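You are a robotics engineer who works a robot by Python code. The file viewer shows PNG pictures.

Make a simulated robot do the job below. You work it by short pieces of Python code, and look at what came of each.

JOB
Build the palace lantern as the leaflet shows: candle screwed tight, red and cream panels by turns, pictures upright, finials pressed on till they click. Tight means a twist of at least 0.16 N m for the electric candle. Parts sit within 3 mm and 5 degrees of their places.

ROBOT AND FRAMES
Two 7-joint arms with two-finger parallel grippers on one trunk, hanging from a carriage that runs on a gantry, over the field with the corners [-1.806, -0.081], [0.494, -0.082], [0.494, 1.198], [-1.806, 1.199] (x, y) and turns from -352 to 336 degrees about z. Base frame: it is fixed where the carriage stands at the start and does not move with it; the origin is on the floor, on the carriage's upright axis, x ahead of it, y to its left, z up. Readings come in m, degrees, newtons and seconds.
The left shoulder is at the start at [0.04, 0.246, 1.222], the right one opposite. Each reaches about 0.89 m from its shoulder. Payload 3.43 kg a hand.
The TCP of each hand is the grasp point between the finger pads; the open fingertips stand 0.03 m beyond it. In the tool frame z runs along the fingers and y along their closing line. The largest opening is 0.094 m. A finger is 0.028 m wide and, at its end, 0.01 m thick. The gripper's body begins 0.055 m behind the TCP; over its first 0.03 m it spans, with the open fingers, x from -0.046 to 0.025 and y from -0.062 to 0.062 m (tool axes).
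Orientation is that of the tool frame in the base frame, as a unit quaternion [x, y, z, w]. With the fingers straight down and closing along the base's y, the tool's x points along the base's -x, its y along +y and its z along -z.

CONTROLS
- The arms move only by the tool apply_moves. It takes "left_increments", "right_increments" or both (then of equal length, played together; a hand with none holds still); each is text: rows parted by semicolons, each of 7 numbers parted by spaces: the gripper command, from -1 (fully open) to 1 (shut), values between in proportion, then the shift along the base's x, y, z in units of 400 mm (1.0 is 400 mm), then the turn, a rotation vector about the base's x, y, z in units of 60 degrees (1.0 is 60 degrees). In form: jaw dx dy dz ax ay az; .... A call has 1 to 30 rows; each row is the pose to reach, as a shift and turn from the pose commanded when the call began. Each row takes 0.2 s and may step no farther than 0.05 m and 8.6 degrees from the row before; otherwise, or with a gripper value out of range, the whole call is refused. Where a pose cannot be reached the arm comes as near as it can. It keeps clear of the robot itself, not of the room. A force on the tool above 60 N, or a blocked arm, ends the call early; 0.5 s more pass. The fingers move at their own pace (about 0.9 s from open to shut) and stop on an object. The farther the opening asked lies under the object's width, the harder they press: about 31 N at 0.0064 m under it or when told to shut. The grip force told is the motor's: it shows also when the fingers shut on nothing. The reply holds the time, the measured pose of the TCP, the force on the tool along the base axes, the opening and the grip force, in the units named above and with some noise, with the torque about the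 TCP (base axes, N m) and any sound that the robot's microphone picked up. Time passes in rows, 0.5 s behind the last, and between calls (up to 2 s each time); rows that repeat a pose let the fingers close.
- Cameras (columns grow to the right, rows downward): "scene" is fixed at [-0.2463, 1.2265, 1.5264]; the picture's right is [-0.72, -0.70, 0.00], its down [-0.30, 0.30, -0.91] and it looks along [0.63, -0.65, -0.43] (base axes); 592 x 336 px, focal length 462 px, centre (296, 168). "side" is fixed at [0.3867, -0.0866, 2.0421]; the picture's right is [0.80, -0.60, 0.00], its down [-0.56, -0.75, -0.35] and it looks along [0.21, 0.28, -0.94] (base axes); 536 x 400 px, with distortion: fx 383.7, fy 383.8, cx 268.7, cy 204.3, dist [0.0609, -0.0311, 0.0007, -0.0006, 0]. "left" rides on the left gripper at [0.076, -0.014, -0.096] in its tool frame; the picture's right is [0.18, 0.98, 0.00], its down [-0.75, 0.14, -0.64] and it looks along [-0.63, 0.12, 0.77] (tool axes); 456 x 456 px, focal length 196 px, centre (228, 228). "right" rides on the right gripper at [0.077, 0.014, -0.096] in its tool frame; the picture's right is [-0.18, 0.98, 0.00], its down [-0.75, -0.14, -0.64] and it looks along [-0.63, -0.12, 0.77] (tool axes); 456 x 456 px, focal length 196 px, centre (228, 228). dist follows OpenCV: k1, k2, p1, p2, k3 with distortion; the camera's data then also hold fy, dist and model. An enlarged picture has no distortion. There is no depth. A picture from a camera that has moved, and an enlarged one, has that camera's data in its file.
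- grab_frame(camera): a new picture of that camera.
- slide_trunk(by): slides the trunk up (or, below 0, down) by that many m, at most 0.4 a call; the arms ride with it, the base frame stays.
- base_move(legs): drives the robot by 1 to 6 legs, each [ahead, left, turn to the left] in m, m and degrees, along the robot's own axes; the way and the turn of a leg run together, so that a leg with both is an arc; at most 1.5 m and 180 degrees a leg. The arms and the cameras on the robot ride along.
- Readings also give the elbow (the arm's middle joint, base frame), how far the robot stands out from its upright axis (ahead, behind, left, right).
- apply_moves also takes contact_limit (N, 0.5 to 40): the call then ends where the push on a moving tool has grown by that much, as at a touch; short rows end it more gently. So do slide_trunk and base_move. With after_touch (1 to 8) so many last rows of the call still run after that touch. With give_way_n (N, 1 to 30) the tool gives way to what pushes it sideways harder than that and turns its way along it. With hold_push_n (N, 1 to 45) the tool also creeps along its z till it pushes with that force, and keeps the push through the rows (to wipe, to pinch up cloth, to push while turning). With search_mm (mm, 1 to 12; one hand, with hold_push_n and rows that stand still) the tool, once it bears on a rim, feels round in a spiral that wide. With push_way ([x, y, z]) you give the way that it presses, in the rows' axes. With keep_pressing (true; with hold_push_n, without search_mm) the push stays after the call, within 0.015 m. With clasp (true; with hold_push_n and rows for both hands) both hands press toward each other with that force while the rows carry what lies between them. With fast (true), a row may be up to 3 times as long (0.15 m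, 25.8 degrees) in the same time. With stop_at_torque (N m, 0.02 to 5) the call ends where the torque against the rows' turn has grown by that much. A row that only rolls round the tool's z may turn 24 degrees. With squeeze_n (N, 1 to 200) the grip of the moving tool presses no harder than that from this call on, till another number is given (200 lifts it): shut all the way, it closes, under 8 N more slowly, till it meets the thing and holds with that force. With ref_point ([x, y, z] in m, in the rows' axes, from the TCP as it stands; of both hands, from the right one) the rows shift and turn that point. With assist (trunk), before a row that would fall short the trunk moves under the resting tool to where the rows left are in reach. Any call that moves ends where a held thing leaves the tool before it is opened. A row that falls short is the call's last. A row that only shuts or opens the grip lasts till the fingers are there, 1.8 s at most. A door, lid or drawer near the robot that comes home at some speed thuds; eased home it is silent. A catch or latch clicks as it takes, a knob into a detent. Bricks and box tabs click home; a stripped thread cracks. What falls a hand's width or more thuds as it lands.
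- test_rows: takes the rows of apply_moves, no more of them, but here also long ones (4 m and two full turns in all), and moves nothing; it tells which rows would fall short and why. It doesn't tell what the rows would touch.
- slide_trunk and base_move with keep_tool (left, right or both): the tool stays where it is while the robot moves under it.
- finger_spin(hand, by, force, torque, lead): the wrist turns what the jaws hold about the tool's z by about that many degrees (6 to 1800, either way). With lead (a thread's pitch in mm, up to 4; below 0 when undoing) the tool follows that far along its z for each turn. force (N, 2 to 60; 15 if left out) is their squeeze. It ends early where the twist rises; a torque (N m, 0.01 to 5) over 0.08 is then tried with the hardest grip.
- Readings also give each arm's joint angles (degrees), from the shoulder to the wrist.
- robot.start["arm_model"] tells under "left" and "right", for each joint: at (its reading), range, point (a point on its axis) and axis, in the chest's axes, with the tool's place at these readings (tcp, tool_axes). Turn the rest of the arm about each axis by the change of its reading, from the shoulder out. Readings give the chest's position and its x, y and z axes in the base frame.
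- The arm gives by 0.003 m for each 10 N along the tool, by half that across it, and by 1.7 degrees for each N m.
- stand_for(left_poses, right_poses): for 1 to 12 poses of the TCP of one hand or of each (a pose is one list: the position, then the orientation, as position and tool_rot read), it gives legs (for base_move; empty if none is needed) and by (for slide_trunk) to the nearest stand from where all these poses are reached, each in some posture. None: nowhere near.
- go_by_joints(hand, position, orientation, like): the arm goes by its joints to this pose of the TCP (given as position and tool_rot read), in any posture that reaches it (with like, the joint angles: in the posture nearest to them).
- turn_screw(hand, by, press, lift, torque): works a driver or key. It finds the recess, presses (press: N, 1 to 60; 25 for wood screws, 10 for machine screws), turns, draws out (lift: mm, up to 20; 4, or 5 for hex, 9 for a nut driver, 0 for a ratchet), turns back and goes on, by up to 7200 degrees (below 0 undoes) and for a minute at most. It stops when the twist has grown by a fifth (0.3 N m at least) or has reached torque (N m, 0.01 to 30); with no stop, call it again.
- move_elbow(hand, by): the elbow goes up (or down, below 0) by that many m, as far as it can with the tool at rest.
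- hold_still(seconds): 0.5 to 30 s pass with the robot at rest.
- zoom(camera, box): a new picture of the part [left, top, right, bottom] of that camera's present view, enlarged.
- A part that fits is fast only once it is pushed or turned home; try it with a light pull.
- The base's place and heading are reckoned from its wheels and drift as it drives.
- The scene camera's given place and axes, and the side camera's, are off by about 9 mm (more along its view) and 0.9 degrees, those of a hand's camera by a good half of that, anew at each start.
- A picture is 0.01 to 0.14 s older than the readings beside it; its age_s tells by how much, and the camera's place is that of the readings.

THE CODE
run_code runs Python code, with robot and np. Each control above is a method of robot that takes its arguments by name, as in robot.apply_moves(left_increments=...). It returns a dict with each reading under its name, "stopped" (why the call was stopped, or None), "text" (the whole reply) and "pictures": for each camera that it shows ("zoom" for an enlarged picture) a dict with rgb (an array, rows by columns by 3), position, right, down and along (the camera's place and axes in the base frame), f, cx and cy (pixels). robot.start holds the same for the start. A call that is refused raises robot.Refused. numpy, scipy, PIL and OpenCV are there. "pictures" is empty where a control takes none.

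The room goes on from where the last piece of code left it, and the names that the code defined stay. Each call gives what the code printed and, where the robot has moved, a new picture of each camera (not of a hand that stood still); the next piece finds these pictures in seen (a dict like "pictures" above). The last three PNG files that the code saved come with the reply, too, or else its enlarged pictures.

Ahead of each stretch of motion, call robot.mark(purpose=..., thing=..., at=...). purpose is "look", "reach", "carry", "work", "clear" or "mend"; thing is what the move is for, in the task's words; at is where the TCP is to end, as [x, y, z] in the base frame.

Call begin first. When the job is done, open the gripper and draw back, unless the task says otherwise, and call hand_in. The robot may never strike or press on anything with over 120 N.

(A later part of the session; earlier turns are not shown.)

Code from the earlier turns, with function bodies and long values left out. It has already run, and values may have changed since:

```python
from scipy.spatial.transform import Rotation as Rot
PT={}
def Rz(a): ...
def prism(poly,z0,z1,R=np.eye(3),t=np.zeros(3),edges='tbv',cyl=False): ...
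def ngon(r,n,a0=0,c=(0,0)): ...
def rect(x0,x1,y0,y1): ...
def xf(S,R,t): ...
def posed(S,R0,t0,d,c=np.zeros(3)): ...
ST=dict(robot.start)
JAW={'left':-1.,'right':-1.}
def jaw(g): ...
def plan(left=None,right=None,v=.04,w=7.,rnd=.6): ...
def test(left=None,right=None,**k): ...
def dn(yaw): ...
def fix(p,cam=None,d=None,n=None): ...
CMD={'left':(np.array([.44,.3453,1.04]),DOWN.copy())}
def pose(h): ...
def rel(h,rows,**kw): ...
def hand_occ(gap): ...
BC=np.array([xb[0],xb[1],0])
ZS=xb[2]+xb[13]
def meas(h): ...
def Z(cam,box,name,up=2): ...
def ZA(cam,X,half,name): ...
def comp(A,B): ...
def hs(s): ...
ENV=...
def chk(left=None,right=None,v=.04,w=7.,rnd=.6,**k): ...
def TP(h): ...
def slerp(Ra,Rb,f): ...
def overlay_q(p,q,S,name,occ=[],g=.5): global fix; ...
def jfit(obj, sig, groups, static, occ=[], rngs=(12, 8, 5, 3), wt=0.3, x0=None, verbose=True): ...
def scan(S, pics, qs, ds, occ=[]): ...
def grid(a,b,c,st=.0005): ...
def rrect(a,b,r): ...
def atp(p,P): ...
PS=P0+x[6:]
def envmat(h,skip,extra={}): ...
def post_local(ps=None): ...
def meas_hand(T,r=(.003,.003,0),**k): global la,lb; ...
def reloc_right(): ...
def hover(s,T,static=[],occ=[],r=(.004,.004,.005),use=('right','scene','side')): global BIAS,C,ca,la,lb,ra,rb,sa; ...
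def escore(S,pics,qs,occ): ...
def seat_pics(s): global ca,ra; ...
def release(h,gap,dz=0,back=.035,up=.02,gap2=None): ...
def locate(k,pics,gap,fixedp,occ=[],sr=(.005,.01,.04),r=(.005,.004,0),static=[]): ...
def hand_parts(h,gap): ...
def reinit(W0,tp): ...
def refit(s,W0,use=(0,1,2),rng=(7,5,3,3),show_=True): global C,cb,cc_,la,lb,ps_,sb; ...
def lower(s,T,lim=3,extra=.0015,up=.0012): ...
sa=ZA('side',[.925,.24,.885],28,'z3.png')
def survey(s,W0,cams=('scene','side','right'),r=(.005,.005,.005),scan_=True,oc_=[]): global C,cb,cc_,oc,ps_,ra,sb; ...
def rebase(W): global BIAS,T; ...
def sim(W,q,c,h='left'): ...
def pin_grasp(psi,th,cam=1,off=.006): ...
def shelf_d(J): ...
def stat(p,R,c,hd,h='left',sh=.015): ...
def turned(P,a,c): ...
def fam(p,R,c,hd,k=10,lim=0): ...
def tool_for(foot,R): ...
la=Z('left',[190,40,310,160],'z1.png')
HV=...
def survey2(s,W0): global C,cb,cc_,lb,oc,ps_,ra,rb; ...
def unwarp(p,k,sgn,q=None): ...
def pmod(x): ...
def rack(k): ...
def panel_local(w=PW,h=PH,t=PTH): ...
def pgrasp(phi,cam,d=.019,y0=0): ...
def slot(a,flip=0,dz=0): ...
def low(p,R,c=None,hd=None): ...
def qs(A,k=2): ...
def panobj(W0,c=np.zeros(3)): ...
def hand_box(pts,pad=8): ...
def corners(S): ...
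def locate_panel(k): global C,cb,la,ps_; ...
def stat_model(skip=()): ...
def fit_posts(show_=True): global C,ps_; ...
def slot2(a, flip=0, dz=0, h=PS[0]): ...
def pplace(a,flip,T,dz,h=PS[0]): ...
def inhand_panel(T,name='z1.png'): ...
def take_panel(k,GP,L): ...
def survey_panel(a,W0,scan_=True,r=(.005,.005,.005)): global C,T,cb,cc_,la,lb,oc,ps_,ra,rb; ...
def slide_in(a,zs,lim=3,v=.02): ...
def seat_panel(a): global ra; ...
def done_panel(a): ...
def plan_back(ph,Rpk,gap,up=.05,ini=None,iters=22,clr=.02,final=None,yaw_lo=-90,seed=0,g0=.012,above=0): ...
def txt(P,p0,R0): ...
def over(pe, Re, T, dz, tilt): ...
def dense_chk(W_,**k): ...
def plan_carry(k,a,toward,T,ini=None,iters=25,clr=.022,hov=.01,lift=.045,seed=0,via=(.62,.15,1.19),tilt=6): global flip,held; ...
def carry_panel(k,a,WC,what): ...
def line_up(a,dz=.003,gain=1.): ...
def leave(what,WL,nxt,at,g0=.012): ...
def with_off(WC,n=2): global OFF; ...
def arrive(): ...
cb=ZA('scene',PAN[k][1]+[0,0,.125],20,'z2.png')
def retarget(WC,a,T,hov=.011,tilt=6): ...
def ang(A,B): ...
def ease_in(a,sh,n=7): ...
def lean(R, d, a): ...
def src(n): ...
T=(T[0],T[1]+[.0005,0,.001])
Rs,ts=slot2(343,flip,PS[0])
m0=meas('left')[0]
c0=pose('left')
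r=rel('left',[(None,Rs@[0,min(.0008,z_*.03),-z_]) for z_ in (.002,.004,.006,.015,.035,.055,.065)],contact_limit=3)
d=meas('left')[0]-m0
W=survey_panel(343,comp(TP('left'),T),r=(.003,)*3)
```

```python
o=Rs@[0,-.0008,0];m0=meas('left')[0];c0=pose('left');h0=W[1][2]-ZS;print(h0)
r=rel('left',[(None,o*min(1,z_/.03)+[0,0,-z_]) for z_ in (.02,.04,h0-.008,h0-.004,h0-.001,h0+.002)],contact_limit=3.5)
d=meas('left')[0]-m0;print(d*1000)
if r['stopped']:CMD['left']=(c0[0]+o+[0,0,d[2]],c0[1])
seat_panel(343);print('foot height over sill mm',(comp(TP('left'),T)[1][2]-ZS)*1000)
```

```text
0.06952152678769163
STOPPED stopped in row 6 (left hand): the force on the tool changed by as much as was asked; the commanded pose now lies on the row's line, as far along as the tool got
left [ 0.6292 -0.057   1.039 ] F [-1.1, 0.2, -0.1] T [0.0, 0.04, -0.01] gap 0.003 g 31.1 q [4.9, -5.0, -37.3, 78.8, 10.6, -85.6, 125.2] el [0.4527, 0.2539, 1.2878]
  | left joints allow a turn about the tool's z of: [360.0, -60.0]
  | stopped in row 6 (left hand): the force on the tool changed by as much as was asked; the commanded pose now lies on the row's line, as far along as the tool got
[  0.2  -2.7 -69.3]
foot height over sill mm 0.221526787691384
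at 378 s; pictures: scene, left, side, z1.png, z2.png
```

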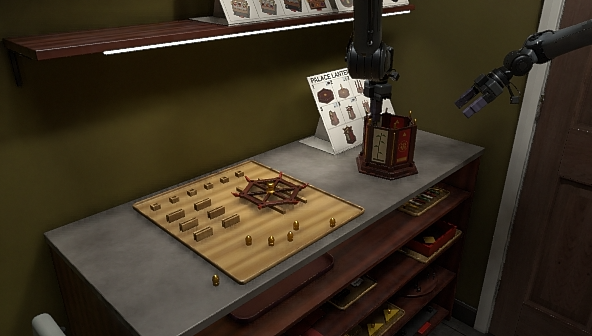

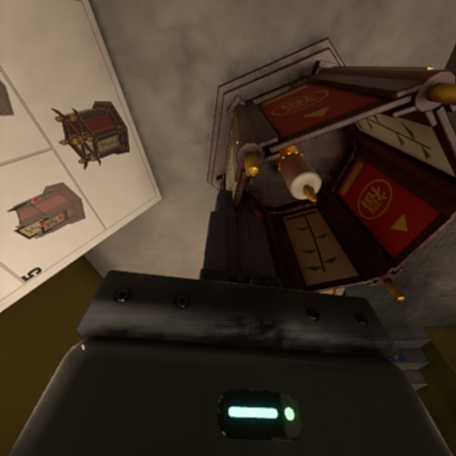

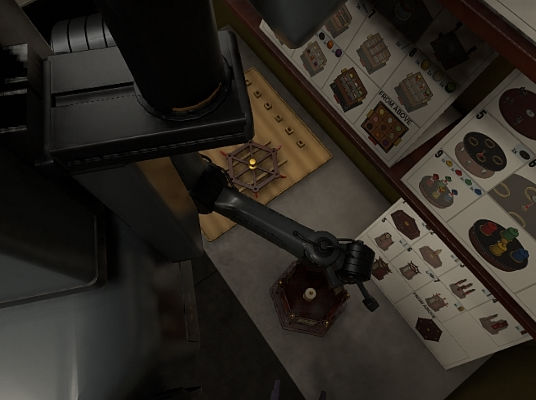

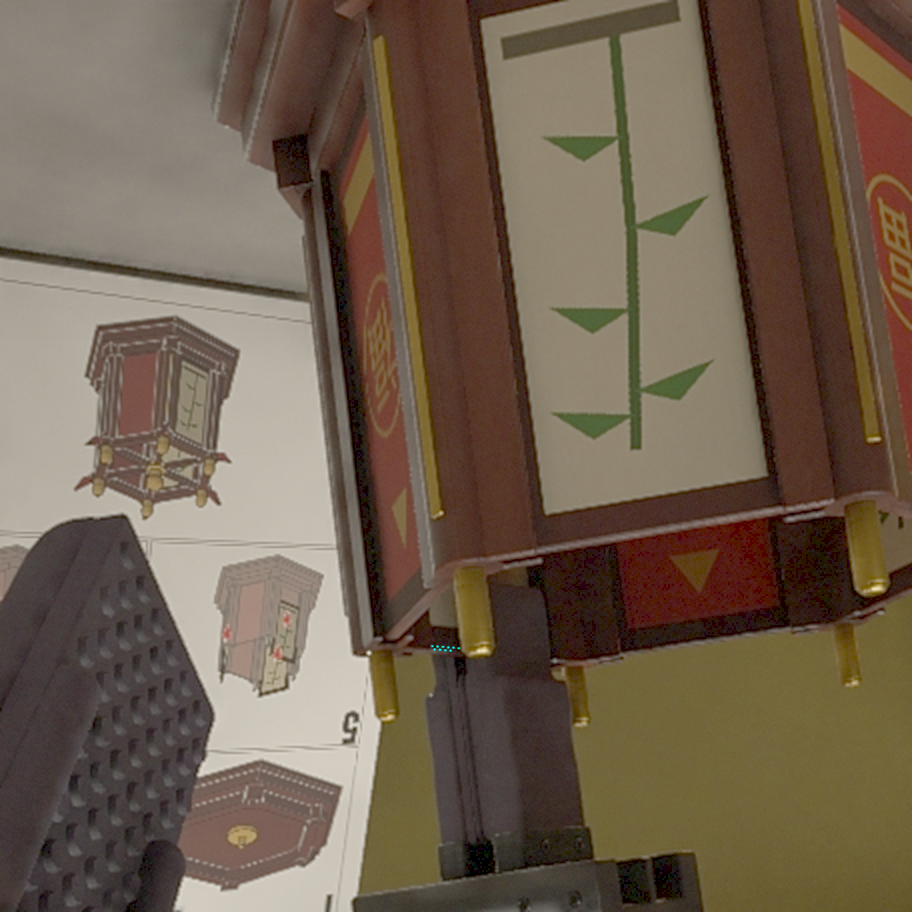

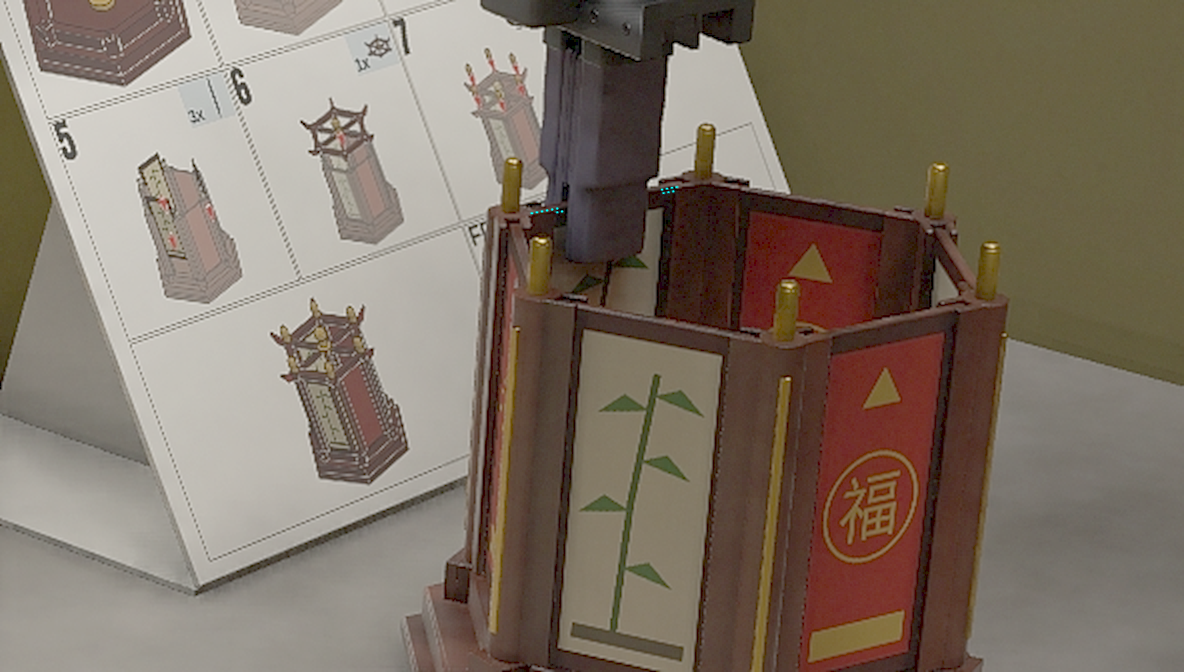

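```python
done_panel(343)
CC=np.array([.6716,.3986,.89])
c1=ZA('scene',CC,42,'z1.png');c2=ZA('scene',CC+[0,0,.006],11,'z2.png');c3=ZA('side',CC,40,'z3.png')
print(type(HV[4]),HV[4].keys() if hasattr(HV[4],'keys') else len(HV[4]))
print({k_:np.round(v,4) for k_,v in PT.items()})
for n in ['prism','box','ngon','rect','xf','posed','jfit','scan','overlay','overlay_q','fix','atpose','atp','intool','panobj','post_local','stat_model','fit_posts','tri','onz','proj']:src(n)
```

```text
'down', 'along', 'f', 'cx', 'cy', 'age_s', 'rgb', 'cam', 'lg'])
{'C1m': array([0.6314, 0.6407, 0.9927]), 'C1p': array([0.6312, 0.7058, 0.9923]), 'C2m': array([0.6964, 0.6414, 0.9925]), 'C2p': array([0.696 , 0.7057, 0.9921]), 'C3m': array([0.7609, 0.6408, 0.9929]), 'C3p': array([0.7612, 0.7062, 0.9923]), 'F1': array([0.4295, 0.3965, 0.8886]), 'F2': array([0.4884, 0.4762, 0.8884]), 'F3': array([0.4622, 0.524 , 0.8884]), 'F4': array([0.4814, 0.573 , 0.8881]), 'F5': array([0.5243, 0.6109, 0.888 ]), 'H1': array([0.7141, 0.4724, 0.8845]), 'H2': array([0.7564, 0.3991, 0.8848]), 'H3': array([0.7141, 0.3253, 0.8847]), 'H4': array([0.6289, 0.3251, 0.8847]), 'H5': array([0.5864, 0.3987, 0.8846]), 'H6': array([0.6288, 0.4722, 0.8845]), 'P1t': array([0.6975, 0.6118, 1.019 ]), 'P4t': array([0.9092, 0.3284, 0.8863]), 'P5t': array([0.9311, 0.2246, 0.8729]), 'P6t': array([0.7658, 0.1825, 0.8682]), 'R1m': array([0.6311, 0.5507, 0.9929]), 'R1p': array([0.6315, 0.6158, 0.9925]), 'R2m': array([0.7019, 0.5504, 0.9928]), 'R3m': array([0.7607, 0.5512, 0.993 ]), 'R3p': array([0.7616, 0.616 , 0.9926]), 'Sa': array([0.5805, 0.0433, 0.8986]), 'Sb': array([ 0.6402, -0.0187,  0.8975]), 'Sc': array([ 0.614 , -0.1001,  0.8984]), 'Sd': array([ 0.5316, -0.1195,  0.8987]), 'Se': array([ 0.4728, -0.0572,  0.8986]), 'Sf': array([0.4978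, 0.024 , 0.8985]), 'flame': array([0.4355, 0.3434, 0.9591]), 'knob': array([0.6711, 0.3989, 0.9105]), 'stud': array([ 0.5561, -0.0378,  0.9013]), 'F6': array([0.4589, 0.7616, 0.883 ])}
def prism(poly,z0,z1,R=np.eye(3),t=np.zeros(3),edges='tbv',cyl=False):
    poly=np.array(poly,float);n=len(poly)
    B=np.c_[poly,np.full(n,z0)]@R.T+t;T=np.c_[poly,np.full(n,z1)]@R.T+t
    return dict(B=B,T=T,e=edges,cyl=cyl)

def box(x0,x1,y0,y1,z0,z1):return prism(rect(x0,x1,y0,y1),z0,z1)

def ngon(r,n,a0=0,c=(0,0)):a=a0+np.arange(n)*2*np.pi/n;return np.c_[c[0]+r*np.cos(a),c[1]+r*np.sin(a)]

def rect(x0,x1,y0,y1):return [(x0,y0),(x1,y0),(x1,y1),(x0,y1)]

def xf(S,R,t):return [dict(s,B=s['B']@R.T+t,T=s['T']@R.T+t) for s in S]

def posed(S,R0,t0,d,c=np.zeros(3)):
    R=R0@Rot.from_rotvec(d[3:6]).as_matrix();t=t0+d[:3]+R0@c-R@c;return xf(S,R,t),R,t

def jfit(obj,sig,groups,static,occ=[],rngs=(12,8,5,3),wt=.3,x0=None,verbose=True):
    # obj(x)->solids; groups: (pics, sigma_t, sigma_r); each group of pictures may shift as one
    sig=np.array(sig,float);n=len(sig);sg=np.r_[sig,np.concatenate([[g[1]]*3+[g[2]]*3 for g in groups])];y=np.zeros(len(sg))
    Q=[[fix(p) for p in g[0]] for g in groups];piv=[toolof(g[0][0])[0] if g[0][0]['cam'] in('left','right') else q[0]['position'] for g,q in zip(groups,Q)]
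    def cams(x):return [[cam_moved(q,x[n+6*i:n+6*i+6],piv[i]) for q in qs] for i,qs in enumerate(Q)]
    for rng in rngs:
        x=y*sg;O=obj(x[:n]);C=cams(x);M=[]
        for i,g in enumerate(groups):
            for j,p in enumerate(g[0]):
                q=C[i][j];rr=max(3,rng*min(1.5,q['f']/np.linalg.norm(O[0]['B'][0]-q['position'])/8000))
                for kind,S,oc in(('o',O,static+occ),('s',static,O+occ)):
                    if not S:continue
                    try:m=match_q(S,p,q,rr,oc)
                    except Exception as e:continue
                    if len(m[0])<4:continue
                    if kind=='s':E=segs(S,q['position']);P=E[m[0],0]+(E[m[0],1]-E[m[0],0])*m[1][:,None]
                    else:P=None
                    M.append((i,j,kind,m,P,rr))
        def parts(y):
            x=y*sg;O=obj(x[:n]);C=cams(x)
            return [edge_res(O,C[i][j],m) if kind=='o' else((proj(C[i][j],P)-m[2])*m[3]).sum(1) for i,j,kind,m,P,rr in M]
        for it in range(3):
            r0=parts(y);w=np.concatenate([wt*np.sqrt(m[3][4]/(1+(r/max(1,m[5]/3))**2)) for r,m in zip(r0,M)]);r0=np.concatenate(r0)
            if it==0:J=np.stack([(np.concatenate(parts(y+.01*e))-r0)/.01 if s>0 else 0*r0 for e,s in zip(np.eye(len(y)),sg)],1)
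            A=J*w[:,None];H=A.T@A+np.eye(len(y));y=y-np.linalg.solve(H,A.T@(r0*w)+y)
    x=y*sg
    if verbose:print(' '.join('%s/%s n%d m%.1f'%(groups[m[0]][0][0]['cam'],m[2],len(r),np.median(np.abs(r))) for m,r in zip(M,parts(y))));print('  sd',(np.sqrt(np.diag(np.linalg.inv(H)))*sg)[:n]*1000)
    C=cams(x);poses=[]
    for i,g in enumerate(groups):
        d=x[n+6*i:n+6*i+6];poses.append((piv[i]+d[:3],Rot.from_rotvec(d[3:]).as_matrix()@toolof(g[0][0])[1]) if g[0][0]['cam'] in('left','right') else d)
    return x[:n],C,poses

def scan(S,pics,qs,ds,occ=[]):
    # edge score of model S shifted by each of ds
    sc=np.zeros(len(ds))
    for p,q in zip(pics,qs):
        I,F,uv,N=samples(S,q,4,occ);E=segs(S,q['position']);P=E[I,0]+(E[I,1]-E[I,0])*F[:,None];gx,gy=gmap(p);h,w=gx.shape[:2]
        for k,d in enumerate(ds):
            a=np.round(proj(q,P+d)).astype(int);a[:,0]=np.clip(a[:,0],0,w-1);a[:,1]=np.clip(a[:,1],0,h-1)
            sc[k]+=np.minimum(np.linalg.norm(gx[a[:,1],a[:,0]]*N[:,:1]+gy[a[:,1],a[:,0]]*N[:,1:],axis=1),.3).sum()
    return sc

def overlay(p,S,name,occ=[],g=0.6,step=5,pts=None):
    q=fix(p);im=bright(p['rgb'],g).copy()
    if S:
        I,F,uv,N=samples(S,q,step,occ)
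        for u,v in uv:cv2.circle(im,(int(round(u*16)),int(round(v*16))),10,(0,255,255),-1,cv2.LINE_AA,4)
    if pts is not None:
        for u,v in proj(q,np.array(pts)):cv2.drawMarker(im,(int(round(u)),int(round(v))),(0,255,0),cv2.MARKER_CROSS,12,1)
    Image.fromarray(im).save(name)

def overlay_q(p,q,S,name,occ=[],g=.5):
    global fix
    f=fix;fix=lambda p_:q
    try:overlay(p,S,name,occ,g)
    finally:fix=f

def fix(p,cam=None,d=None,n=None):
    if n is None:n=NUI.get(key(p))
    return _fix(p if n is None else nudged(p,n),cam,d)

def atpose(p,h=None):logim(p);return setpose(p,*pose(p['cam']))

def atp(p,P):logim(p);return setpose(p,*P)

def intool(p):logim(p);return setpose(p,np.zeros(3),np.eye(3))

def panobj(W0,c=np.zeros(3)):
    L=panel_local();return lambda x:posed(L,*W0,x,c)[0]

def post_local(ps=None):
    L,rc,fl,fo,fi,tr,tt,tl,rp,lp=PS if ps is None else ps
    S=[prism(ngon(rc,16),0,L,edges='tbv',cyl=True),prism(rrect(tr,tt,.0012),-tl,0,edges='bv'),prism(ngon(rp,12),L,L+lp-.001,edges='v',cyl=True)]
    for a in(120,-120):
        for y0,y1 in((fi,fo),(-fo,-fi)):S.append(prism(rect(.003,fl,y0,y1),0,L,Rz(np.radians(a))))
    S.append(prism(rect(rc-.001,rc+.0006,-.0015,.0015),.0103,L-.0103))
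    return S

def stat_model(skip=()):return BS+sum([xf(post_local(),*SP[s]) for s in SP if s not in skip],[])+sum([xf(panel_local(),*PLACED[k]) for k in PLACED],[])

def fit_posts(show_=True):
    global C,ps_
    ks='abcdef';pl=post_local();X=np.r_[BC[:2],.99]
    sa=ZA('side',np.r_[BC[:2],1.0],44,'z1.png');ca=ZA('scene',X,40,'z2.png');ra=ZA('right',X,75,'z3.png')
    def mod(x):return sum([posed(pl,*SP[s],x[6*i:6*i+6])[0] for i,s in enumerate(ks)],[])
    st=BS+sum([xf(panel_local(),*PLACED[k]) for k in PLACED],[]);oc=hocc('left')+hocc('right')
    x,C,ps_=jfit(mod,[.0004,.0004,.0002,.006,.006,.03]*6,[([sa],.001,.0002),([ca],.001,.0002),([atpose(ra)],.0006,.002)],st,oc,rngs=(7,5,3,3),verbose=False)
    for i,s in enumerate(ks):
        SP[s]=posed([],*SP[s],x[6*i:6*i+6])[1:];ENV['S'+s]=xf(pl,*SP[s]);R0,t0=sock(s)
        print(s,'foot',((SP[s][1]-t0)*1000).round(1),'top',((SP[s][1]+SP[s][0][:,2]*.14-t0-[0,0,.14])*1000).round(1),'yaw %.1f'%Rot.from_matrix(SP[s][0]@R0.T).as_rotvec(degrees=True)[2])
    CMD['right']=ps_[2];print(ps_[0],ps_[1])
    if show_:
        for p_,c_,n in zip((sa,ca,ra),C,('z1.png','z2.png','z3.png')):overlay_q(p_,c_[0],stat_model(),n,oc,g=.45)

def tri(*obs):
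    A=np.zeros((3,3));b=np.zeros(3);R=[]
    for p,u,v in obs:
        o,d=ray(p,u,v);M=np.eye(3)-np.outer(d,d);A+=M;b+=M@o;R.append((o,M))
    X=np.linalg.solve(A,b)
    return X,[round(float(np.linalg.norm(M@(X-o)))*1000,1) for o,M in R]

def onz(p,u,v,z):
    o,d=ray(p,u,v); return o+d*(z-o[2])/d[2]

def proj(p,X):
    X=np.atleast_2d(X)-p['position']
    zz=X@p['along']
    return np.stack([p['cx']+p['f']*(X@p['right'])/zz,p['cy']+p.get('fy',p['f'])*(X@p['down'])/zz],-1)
at 378 s; pictures: z1.png, z2.png, z3.png
```

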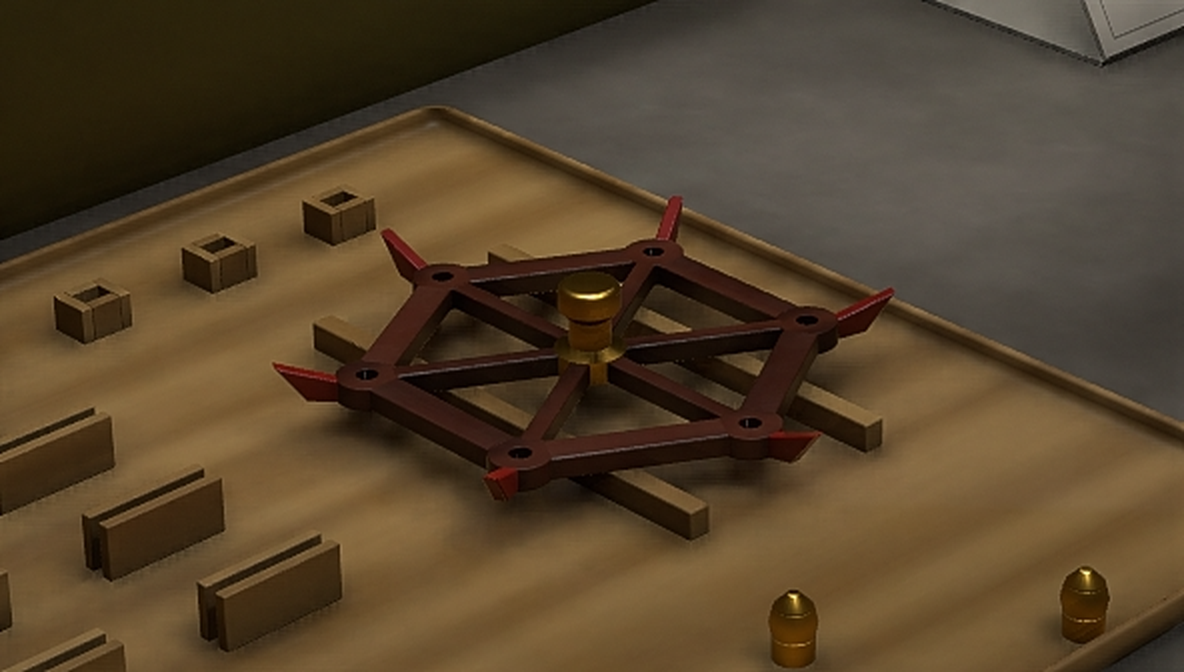

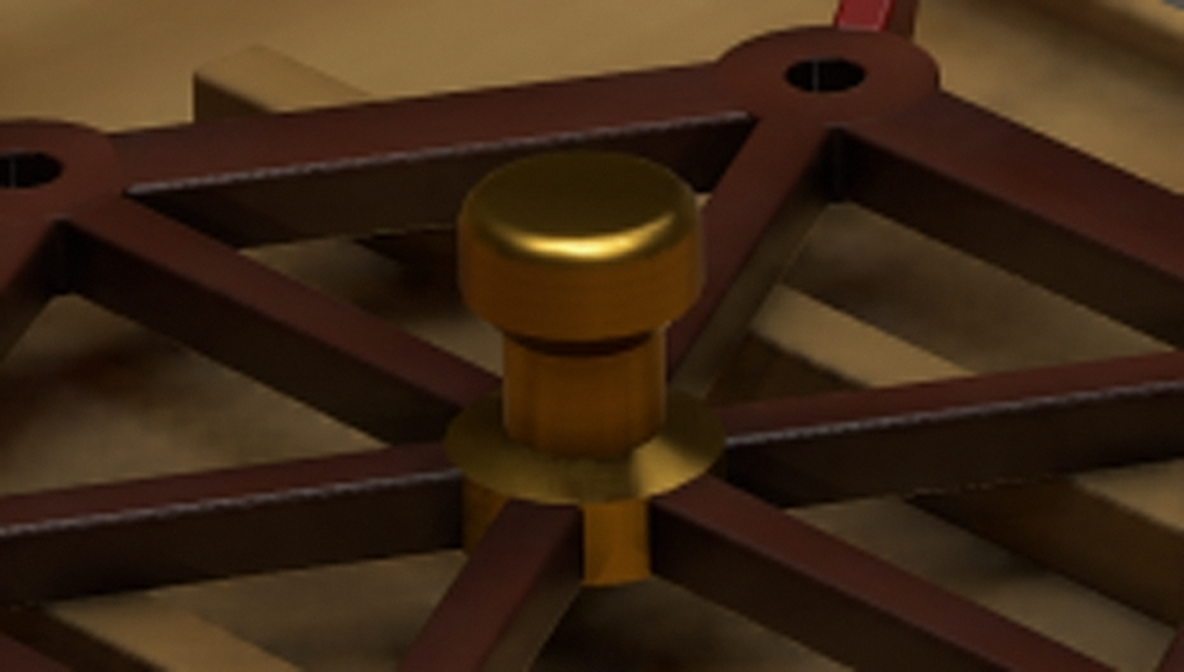

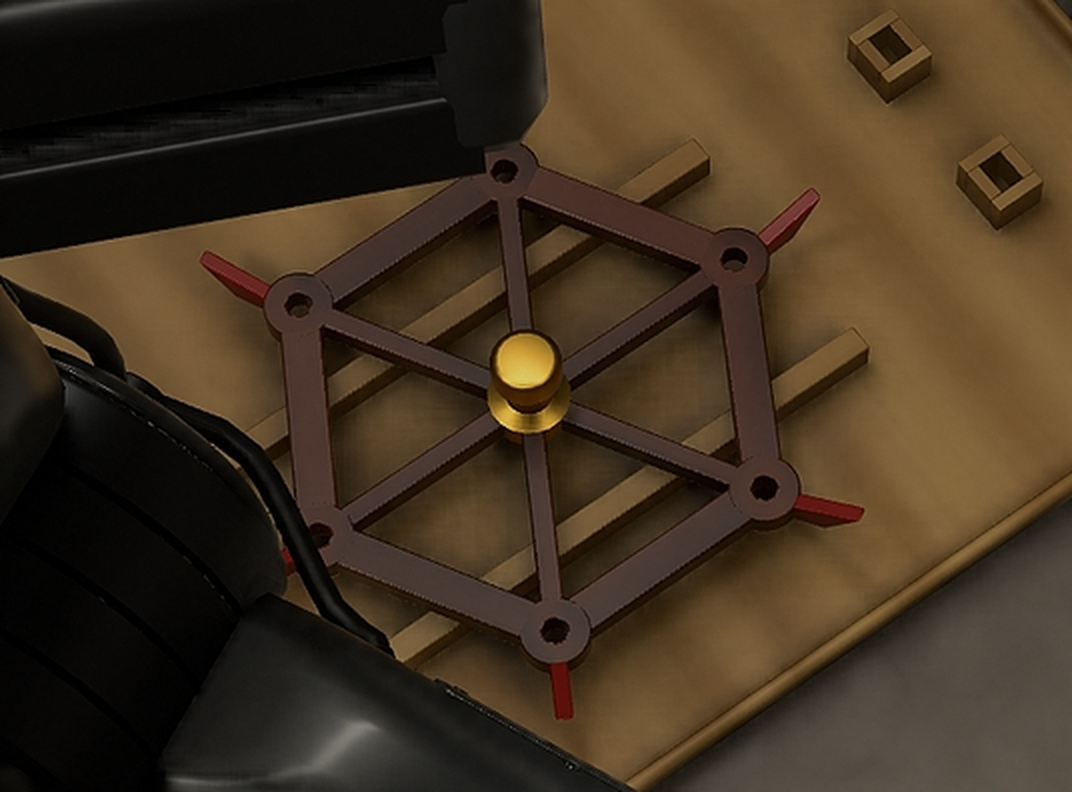

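```python
CS=np.array([.010,.0125,.0045,.007,.004,.0145,.0083,.0125,.025,.036,.085]) # th,rb,rh,wb/2,ws/2,rhub,rneck,rhead,zh0,zh1,R
def crown_local(cs=None,horns=False):
    th,rb,rh,wb,ws,r0,rn,rk,z0,z1,Rr=CS if cs is None else cs;S=[]
    for i in range(6):
        A=Rz(np.radians(60*i));B=Rz(np.radians(60*i+30));ap=Rr*np.cos(np.pi/6)
        S.append(prism(ngon(rb,20,c=(Rr,0)),0,th,A,cyl=True))
        S.append(prism(ngon(rh,12,c=(Rr,0)),th,th+2e-5,A,edges='t',cyl=True))
        S.append(prism(rect(ap-wb,ap+wb,-Rr/2+.004,Rr/2-.004),.0002,th-.0002,B,edges='tb'))
        S.append(prism(rect(.008,Rr-.008,-ws,ws),.0003,th-.0003,A,edges='tb'))
        if horns:S.append(prism(rect(Rr+.01,Rr+.036,-.003,.003),0,th+.012,A))
    S.append(prism(ngon(r0,20),0,th+.0003,cyl=True));S.append(prism(ngon(rn,16),th,z0,edges='v',cyl=True));S.append(prism(ngon(rk,20),z0,z1-.0015,edges='vb',cyl=True))
    return S
CR=(np.eye(3),np.array([.6714,.3988,.8746]))
def mod(x):return posed(crown_local(CS+x[6:]),*CR,x[:6])[0]
x,C,ps_=jfit(mod,[.001,.001,.001,.002,.002,.01]+[.001]*10+[.0002],[([c1,c2],.0003,.0001),([c3],.0005,.0001),([HV[4]],.002,.005)],[],[],rngs=(10,7,5,3,3))
CS=CS+x[6:];CR=posed([],*CR,x[:6])[1:];print(CS*1000,CR[1],Rot.from_matrix(CR[0]).as_rotvec(degrees=True))
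S=xf(crown_local(),*CR)
overlay_q(c2,C[0][1],S,'z1.png');overlay_q(c3,C[1][0],S,'z2.png');overlay_q(HV[4],C[2][0],S,'z3.png')
```

```text
scene/o n876 m0.7 scene/o n1437 m1.0 side/o n1186 m0.7 left/o n1104 m0.8
  sd [0.3707 0.3372 0.3737 0.4761 0.4678 0.5406 0.0366 0.0621 0.0926 0.0353 0.0264 0.0794 0.0776 0.0883 0.1223 1.     0.0554]
[ 8.5261 12.0467  4.1038  6.7246  3.837  14.1887  8.0798 12.1603 24.0119 36.     84.8388] [0.6716 0.4001 0.8757] [-0.0611 -0.0347  0.3903]
at 378 s; pictures: z1.png, z2.png, z3.png
```

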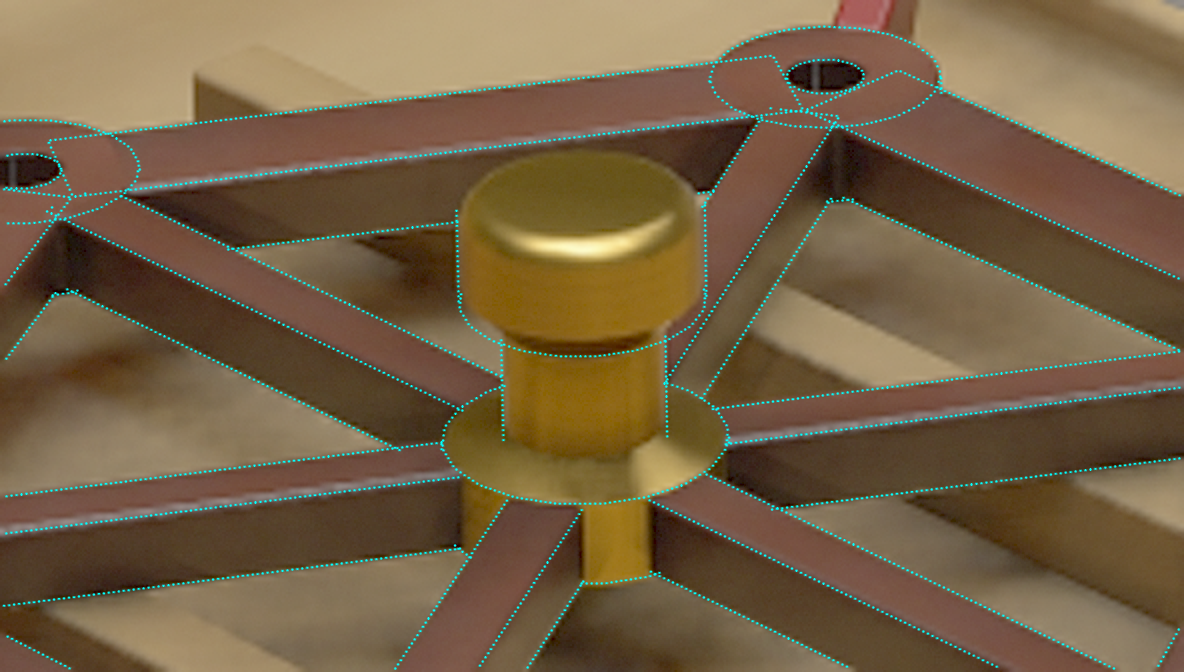

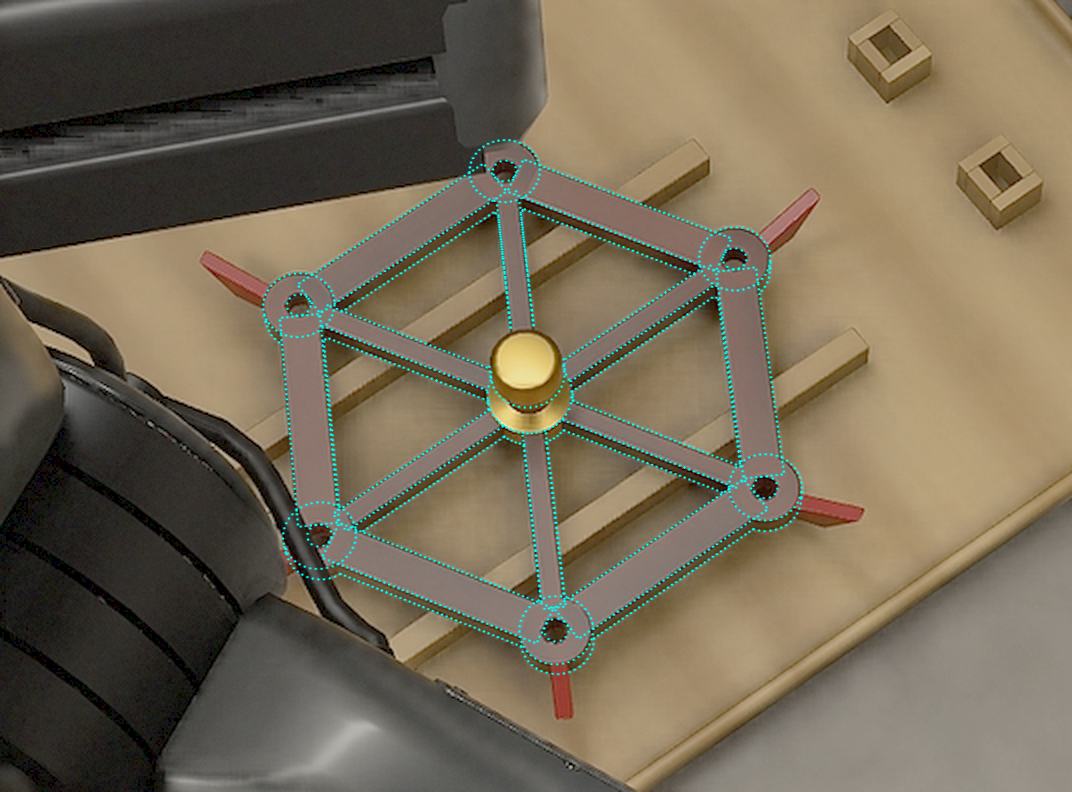

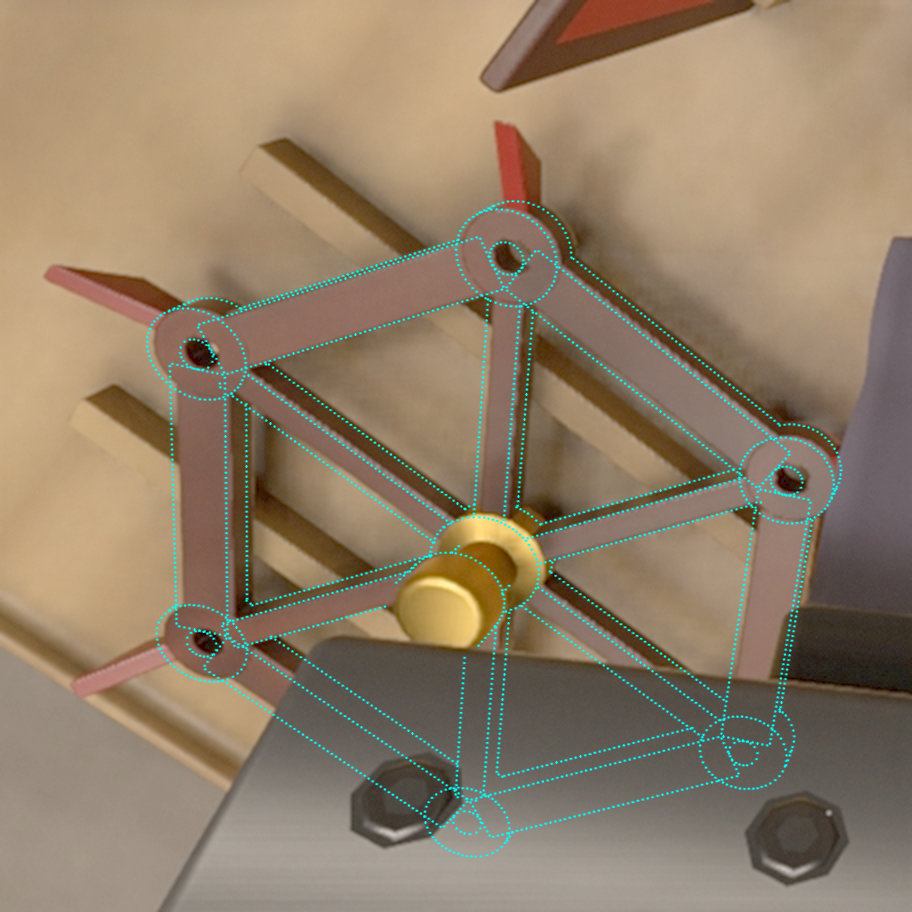

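```python
CS[10]=.085;CS[8]=.0255;CS[0]=.0083
CL=crown_local()
x,C,ps_=jfit(lambda x:posed(CL,*CR,x)[0],[.001,.001,.001,.002,.002,.01],[([c1,c2],.0003,.0001),([c3],.0005,.0001)],[],[],rngs=(7,5,3,3))
CR=posed([],*CR,x)[1:];print(CR[1],Rot.from_matrix(CR[0]).as_rotvec(degrees=True))
ENV['crown']=xf(crown_local(horns=True),*CR)
print(list(ENV))
def tool(d,lean_=0):
    # fingers down, camera toward direction d; lean_>0 leans the hand's rear toward the camera side
    return lean(dn(d-180),d,lean_)
print(tool(223).round(2))
for d in (150,180,210,240):
  for l in (0,-8,8):
    pk=CR[1]+[0,0,.014]-tool(d,l)[:,2]*.03;pl=np.r_[BC[:2],1.029+.014]-tool(d+13,l)[:,2]*.03
    print(d,l,low(pk,tool(d,l)).round(),low(pl,tool(d+13,l)).round(),low(pl+[0,0,.04],tool(d+13,l)).round())
```

```text
scene/o n884 m0.7 scene/o n1449 m1.2 side/o n1191 m0.8
  sd [0.3575 0.3358 0.3501 0.4629 0.4505 0.5517]
[0.6715 0.4004 0.876 ] [-0.0128  0.0009  0.3877]
['wall', 'sidewall', 'table', 'shelf', 'leaflet', 'tray', 'rim', 'holders', 'crown', 'base', 'candle', 'F1', 'F2', 'F3', 'F4', 'F5', 'F6', 'Sc', 'Sb', 'Se', 'Sf', 'Sa', 'Sd', 'kR1', 'kR2', 'kR3', 'kC1', 'kC2', 'kC3', 'W43', 'W163', 'W283', 'W223', 'W103', 'W343']
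[[-0.73 -0.68  0.  ]
 [-0.68  0.73  0.  ]
 [ 0.    0.   -1.  ]]
150 0 [-11. -10.  42.  81.   0. -66. -48.] [ -1.   1. -45.  94.  -1. -92.  54.] [ -1.   1. -44. 100.  -1. -99.  54.]
150 -8 [-13.  -2.  30.  78.   1. -73. -36.] [ -2.  -5. -36.  90.  -0. -97.  45.] [  -2.   -5.  -37.   96.    1. -103.   45.]
150 8 [ -2. -20.  63.  83.  -0. -61. -69.] [  3.   8. -56.  97.   2. -88.  63.] [  3.   8. -55. 103.   1. -94.  63.]
180 0 [-11. -10.  42.  81.   0. -66. -18.] [ -1.   1. -45.  94.  -1. -92.  84.] [ -1.   1. -44. 100.  -1. -99.  84.]
180 -8 [-10.  -5.  38.  77.  -1. -74. -12.] [ -5.  -6. -33.  93.  -0. -94.  72.] [  -5.   -5.  -35.   99.    1. -100.   72.]
180 8 [ -9. -19.  52.  84.   1. -57. -30.] [  5.   7. -57.  94.  -1. -92.  96.] [  5.   7. -57. 100.   2. -98.  93.]
210 0 [-11. -10.  42.  81.   0. -66.  12.] [ -1.   1. -45.  94.  -1. -92. 114.] [ -1.   1. -44. 100.  -1. -99. 114.]
210 -8 [ -6.  -8.  46.  77.  -0. -74.   9.] [ -8.  -4. -33.  95.  -1. -90. 102.] [ -8.  -4. -34. 102.  -0. -96. 102.]
210 8 [-18.  -9.  34.  84.  -0. -57.  21.] [  6.   4. -55.  91.   0. -96. 123.] [   5.    4.  -54.   98.   -1. -102.  123.]
240 0 [-11. -10.  42.  81.   0. -66.  42.] [ -1.   1. -45.  94.  -1. -92. 144.] [ -1.   1. -44. 100.  -1. -99. 144.]
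240 -8 [ -3. -12.  54.  78.   1. -73.  30.] [ -8.  -1. -36.  98.  -1. -86. 135.] [ -8.  -1. -37. 104.  -0. -92. 135.]
240 8 [-21.  -1.  23.  84.   0. -60.  63.] [  5.   1. -51.  89.  -1. -98. 150.] [   4.    1.  -50.   95.   -2. -105.  150.]
at 378 s; pictures: none, as the robot has not moved
```

```python
Rpk=tool(240,8);ppk=CR[1]+[0,0,.016]-Rpk[:,2]*.03
p,R=pose('left')
WL=[(p+[0,0,.055],R,jaw(.012)),(np.array([.645,.13,1.085]),slerp(R,Rpk,.4),jaw(.03)),(ppk+[-.004,-.03,.075],Rpk,jaw(.046)),(ppk+[0,0,.035],Rpk,jaw(.046))]
j0=JAW['left'];JAW['left']=jaw(.012);A=chk(left=WL+[(ppk,Rpk)],lim=.03,w=8);test(left=WL+[(ppk,Rpk)],w=8);JAW['left']=j0;qs(A)
```

```text
left n 17 ik err 0.0000 min margin 18 q end [-23.   6.  17.  84.  -9. -60.  79.] el [0.35 0.41 1.3 ]
   clear: fing-W343 3.6@0, fing-crown 6.0@16, fing-Sb 8.3@0, fing-Sc 15.9@0, fing-W43 21.1@0, fing-tray 26.8@16, fing-W283 27.2@0, fing-Sa 29.1@4
17 rows: every row is in reach
[[  5  -5 -37  81  11 -88 125]
 [  3  -1 -37  92  11 -95 124]
 [ -5   6 -32 102   9 -96 118]
 [-13   9 -23 109   7 -94 111]
 [-21   9 -12 110   4 -89 101]
 [-26   7   0 108   0 -82  92]
 [-28   4  12 104  -6 -75  84]
 [-26   4  19  93 -11 -67  80]
 [-23   6  17  84  -9 -60  79]]
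at 378 s; pictures: scene, side
```

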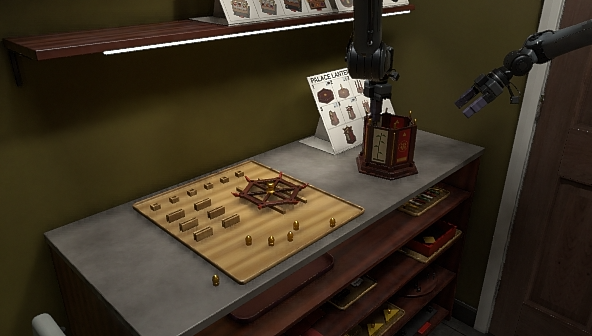

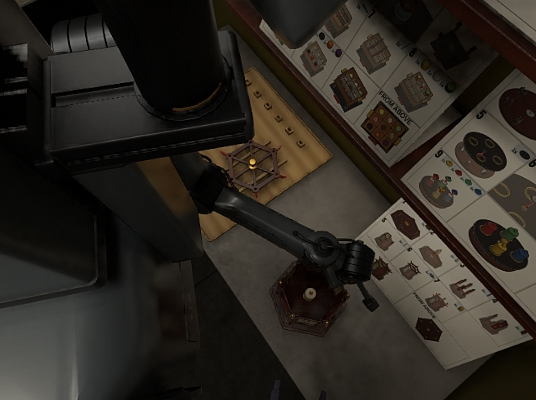

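```python
WL[0]=(p+[0,0,.062],R,jaw(.012));WL[1]=(np.array([.645,.13,1.092]),)+WL[1][1:]
JAW['left']=jaw(.012);P_,n_=plan(left=WL,w=8);print([a[0].round(3) for a in P_['left'][:5]]);JAW['left']=j0
r=leave('cream panel',WL,'crown',ppk)
fit_posts(False)
def locate_crown():
    global la,cb,sa,C,ps_,CR
    gap=ST['left_finger_gap'];S=xf(CL,*CR);la=Z('left',hand_box(corners(S)),'z1.png');cb=ZA('scene',CR[1]+[0,0,.02],42,'z2.png')
    L0=meas('left');L0=(L0[0]+[.002,-.002,-.0005],pose('left')[1])
    q=fix(atp(la,L0));ds=grid(.005,.005,0,st=.0005);sc=scan(S,[la],[q],ds,xf(hand_occ(gap),L0[1],L0[0]));d=-ds[sc.argmax()];print('scan',d*1000);L0=(L0[0]+d,L0[1])
    oc=xf(hand_occ(gap),L0[1],L0[0])
    x,C,ps_=jfit(lambda x:posed(CL,*CR,x)[0],[.0005,.0005,.0003,.001,.001,.004],[([atp(la,L0)],.0015,.004),([cb],.0003,.0001)],[],oc,rngs=(12,8,5,3))
    CR=posed([],*CR,x)[1:];L=ps_[0];print('crown',x*1000,'true-reading',(L[0]-meas('left')[0])*1000,Rot.from_matrix(L[1]@meas('left')[1].T).as_rotvec(degrees=True))
    overlay_q(la,C[0][0],xf(CL,*CR),'z1.png',xf(hand_occ(gap),L[1],L[0]),g=.5);overlay_q(cb,C[1][0],xf(CL,*CR)+xf(hand_parts('left',gap)['fing'][:2],L[1],L[0]),'z2.png',[],g=.45)
    return L
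L=locate_crown()
```

```text
[array([ 0.628, -0.056,  1.053]), array([ 0.628, -0.055,  1.081]), array([ 0.63 , -0.035,  1.1  ]), array([0.634, 0.003, 1.098]), array([0.637, 0.042, 1.096])]
left [ 0.6273 -0.0564  1.0386] F [0.0, 0.5, -0.2] T [0.0, 0.0, -0.02] gap 0.0117 g 0.0 q [4.8, -4.8, -37.5, 79.0, 10.6, -85.6, 125.3] el [0.4527, 0.2553, 1.286]
  | left joints allow a turn about the tool's z of: [360.0, -60.0]
left [0.6685 0.3947 0.9542] F [-0.3, -0.2, -0.3] T [0.0, 0.01, 0.02] gap 0.0454 g 0.0 q [-26.0, 4.6, 18.8, 92.0, -10.1, -65.1, 79.8] el [0.3336, 0.408, 1.304]
  | left joints allow a turn about the tool's z of: [360.0, -70.0]
  left err mm [-2.6 -0.4 -2. ] deg [ 0.25 -0.2   0.17]
a foot [ 0.6  0.2 -0.1] top [ 0.7  0.6 -0.1] yaw 0.4
b foot [-0.5 -0.3  0. ] top [-0.2  0.   0. ] yaw 1.4
c foot [-0.3  0.2  0.1] top [-0.2  0.2  0.1] yaw -1.1
d foot [-0.2  0.3 -0.1] top [ 0.   0.  -0.1] yaw -1.8
e foot [ 0.3 -0.5  0.1] top [ 0.4 -0.4  0.1] yaw -0.6
f foot [ 0.1 -0.3  0.2] top [0.2 0.  0.2] yaw 2.3
[-0.0005 -0.0001  0.0017 -0.      0.      0.    ] [-0.0002 -0.0001 -0.0004  0.      0.     -0.    ]
scan [ 0.  -0.5 -0. ]
left/o n1432 m0.7 scene/o n814 m0.5
  sd [0.3608 0.3462 0.2456 0.8237 0.8252 1.6618]
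crown [ 0.1273 -0.0343  0.0996 -0.5049  0.2625 -0.9259] true-reading [ 1.6927 -3.1197  0.2383] [-0.0475 -0.0734  0.0081]
at 383 s; pictures: scene, left, side, z3.png, z1.png, z2.png
```

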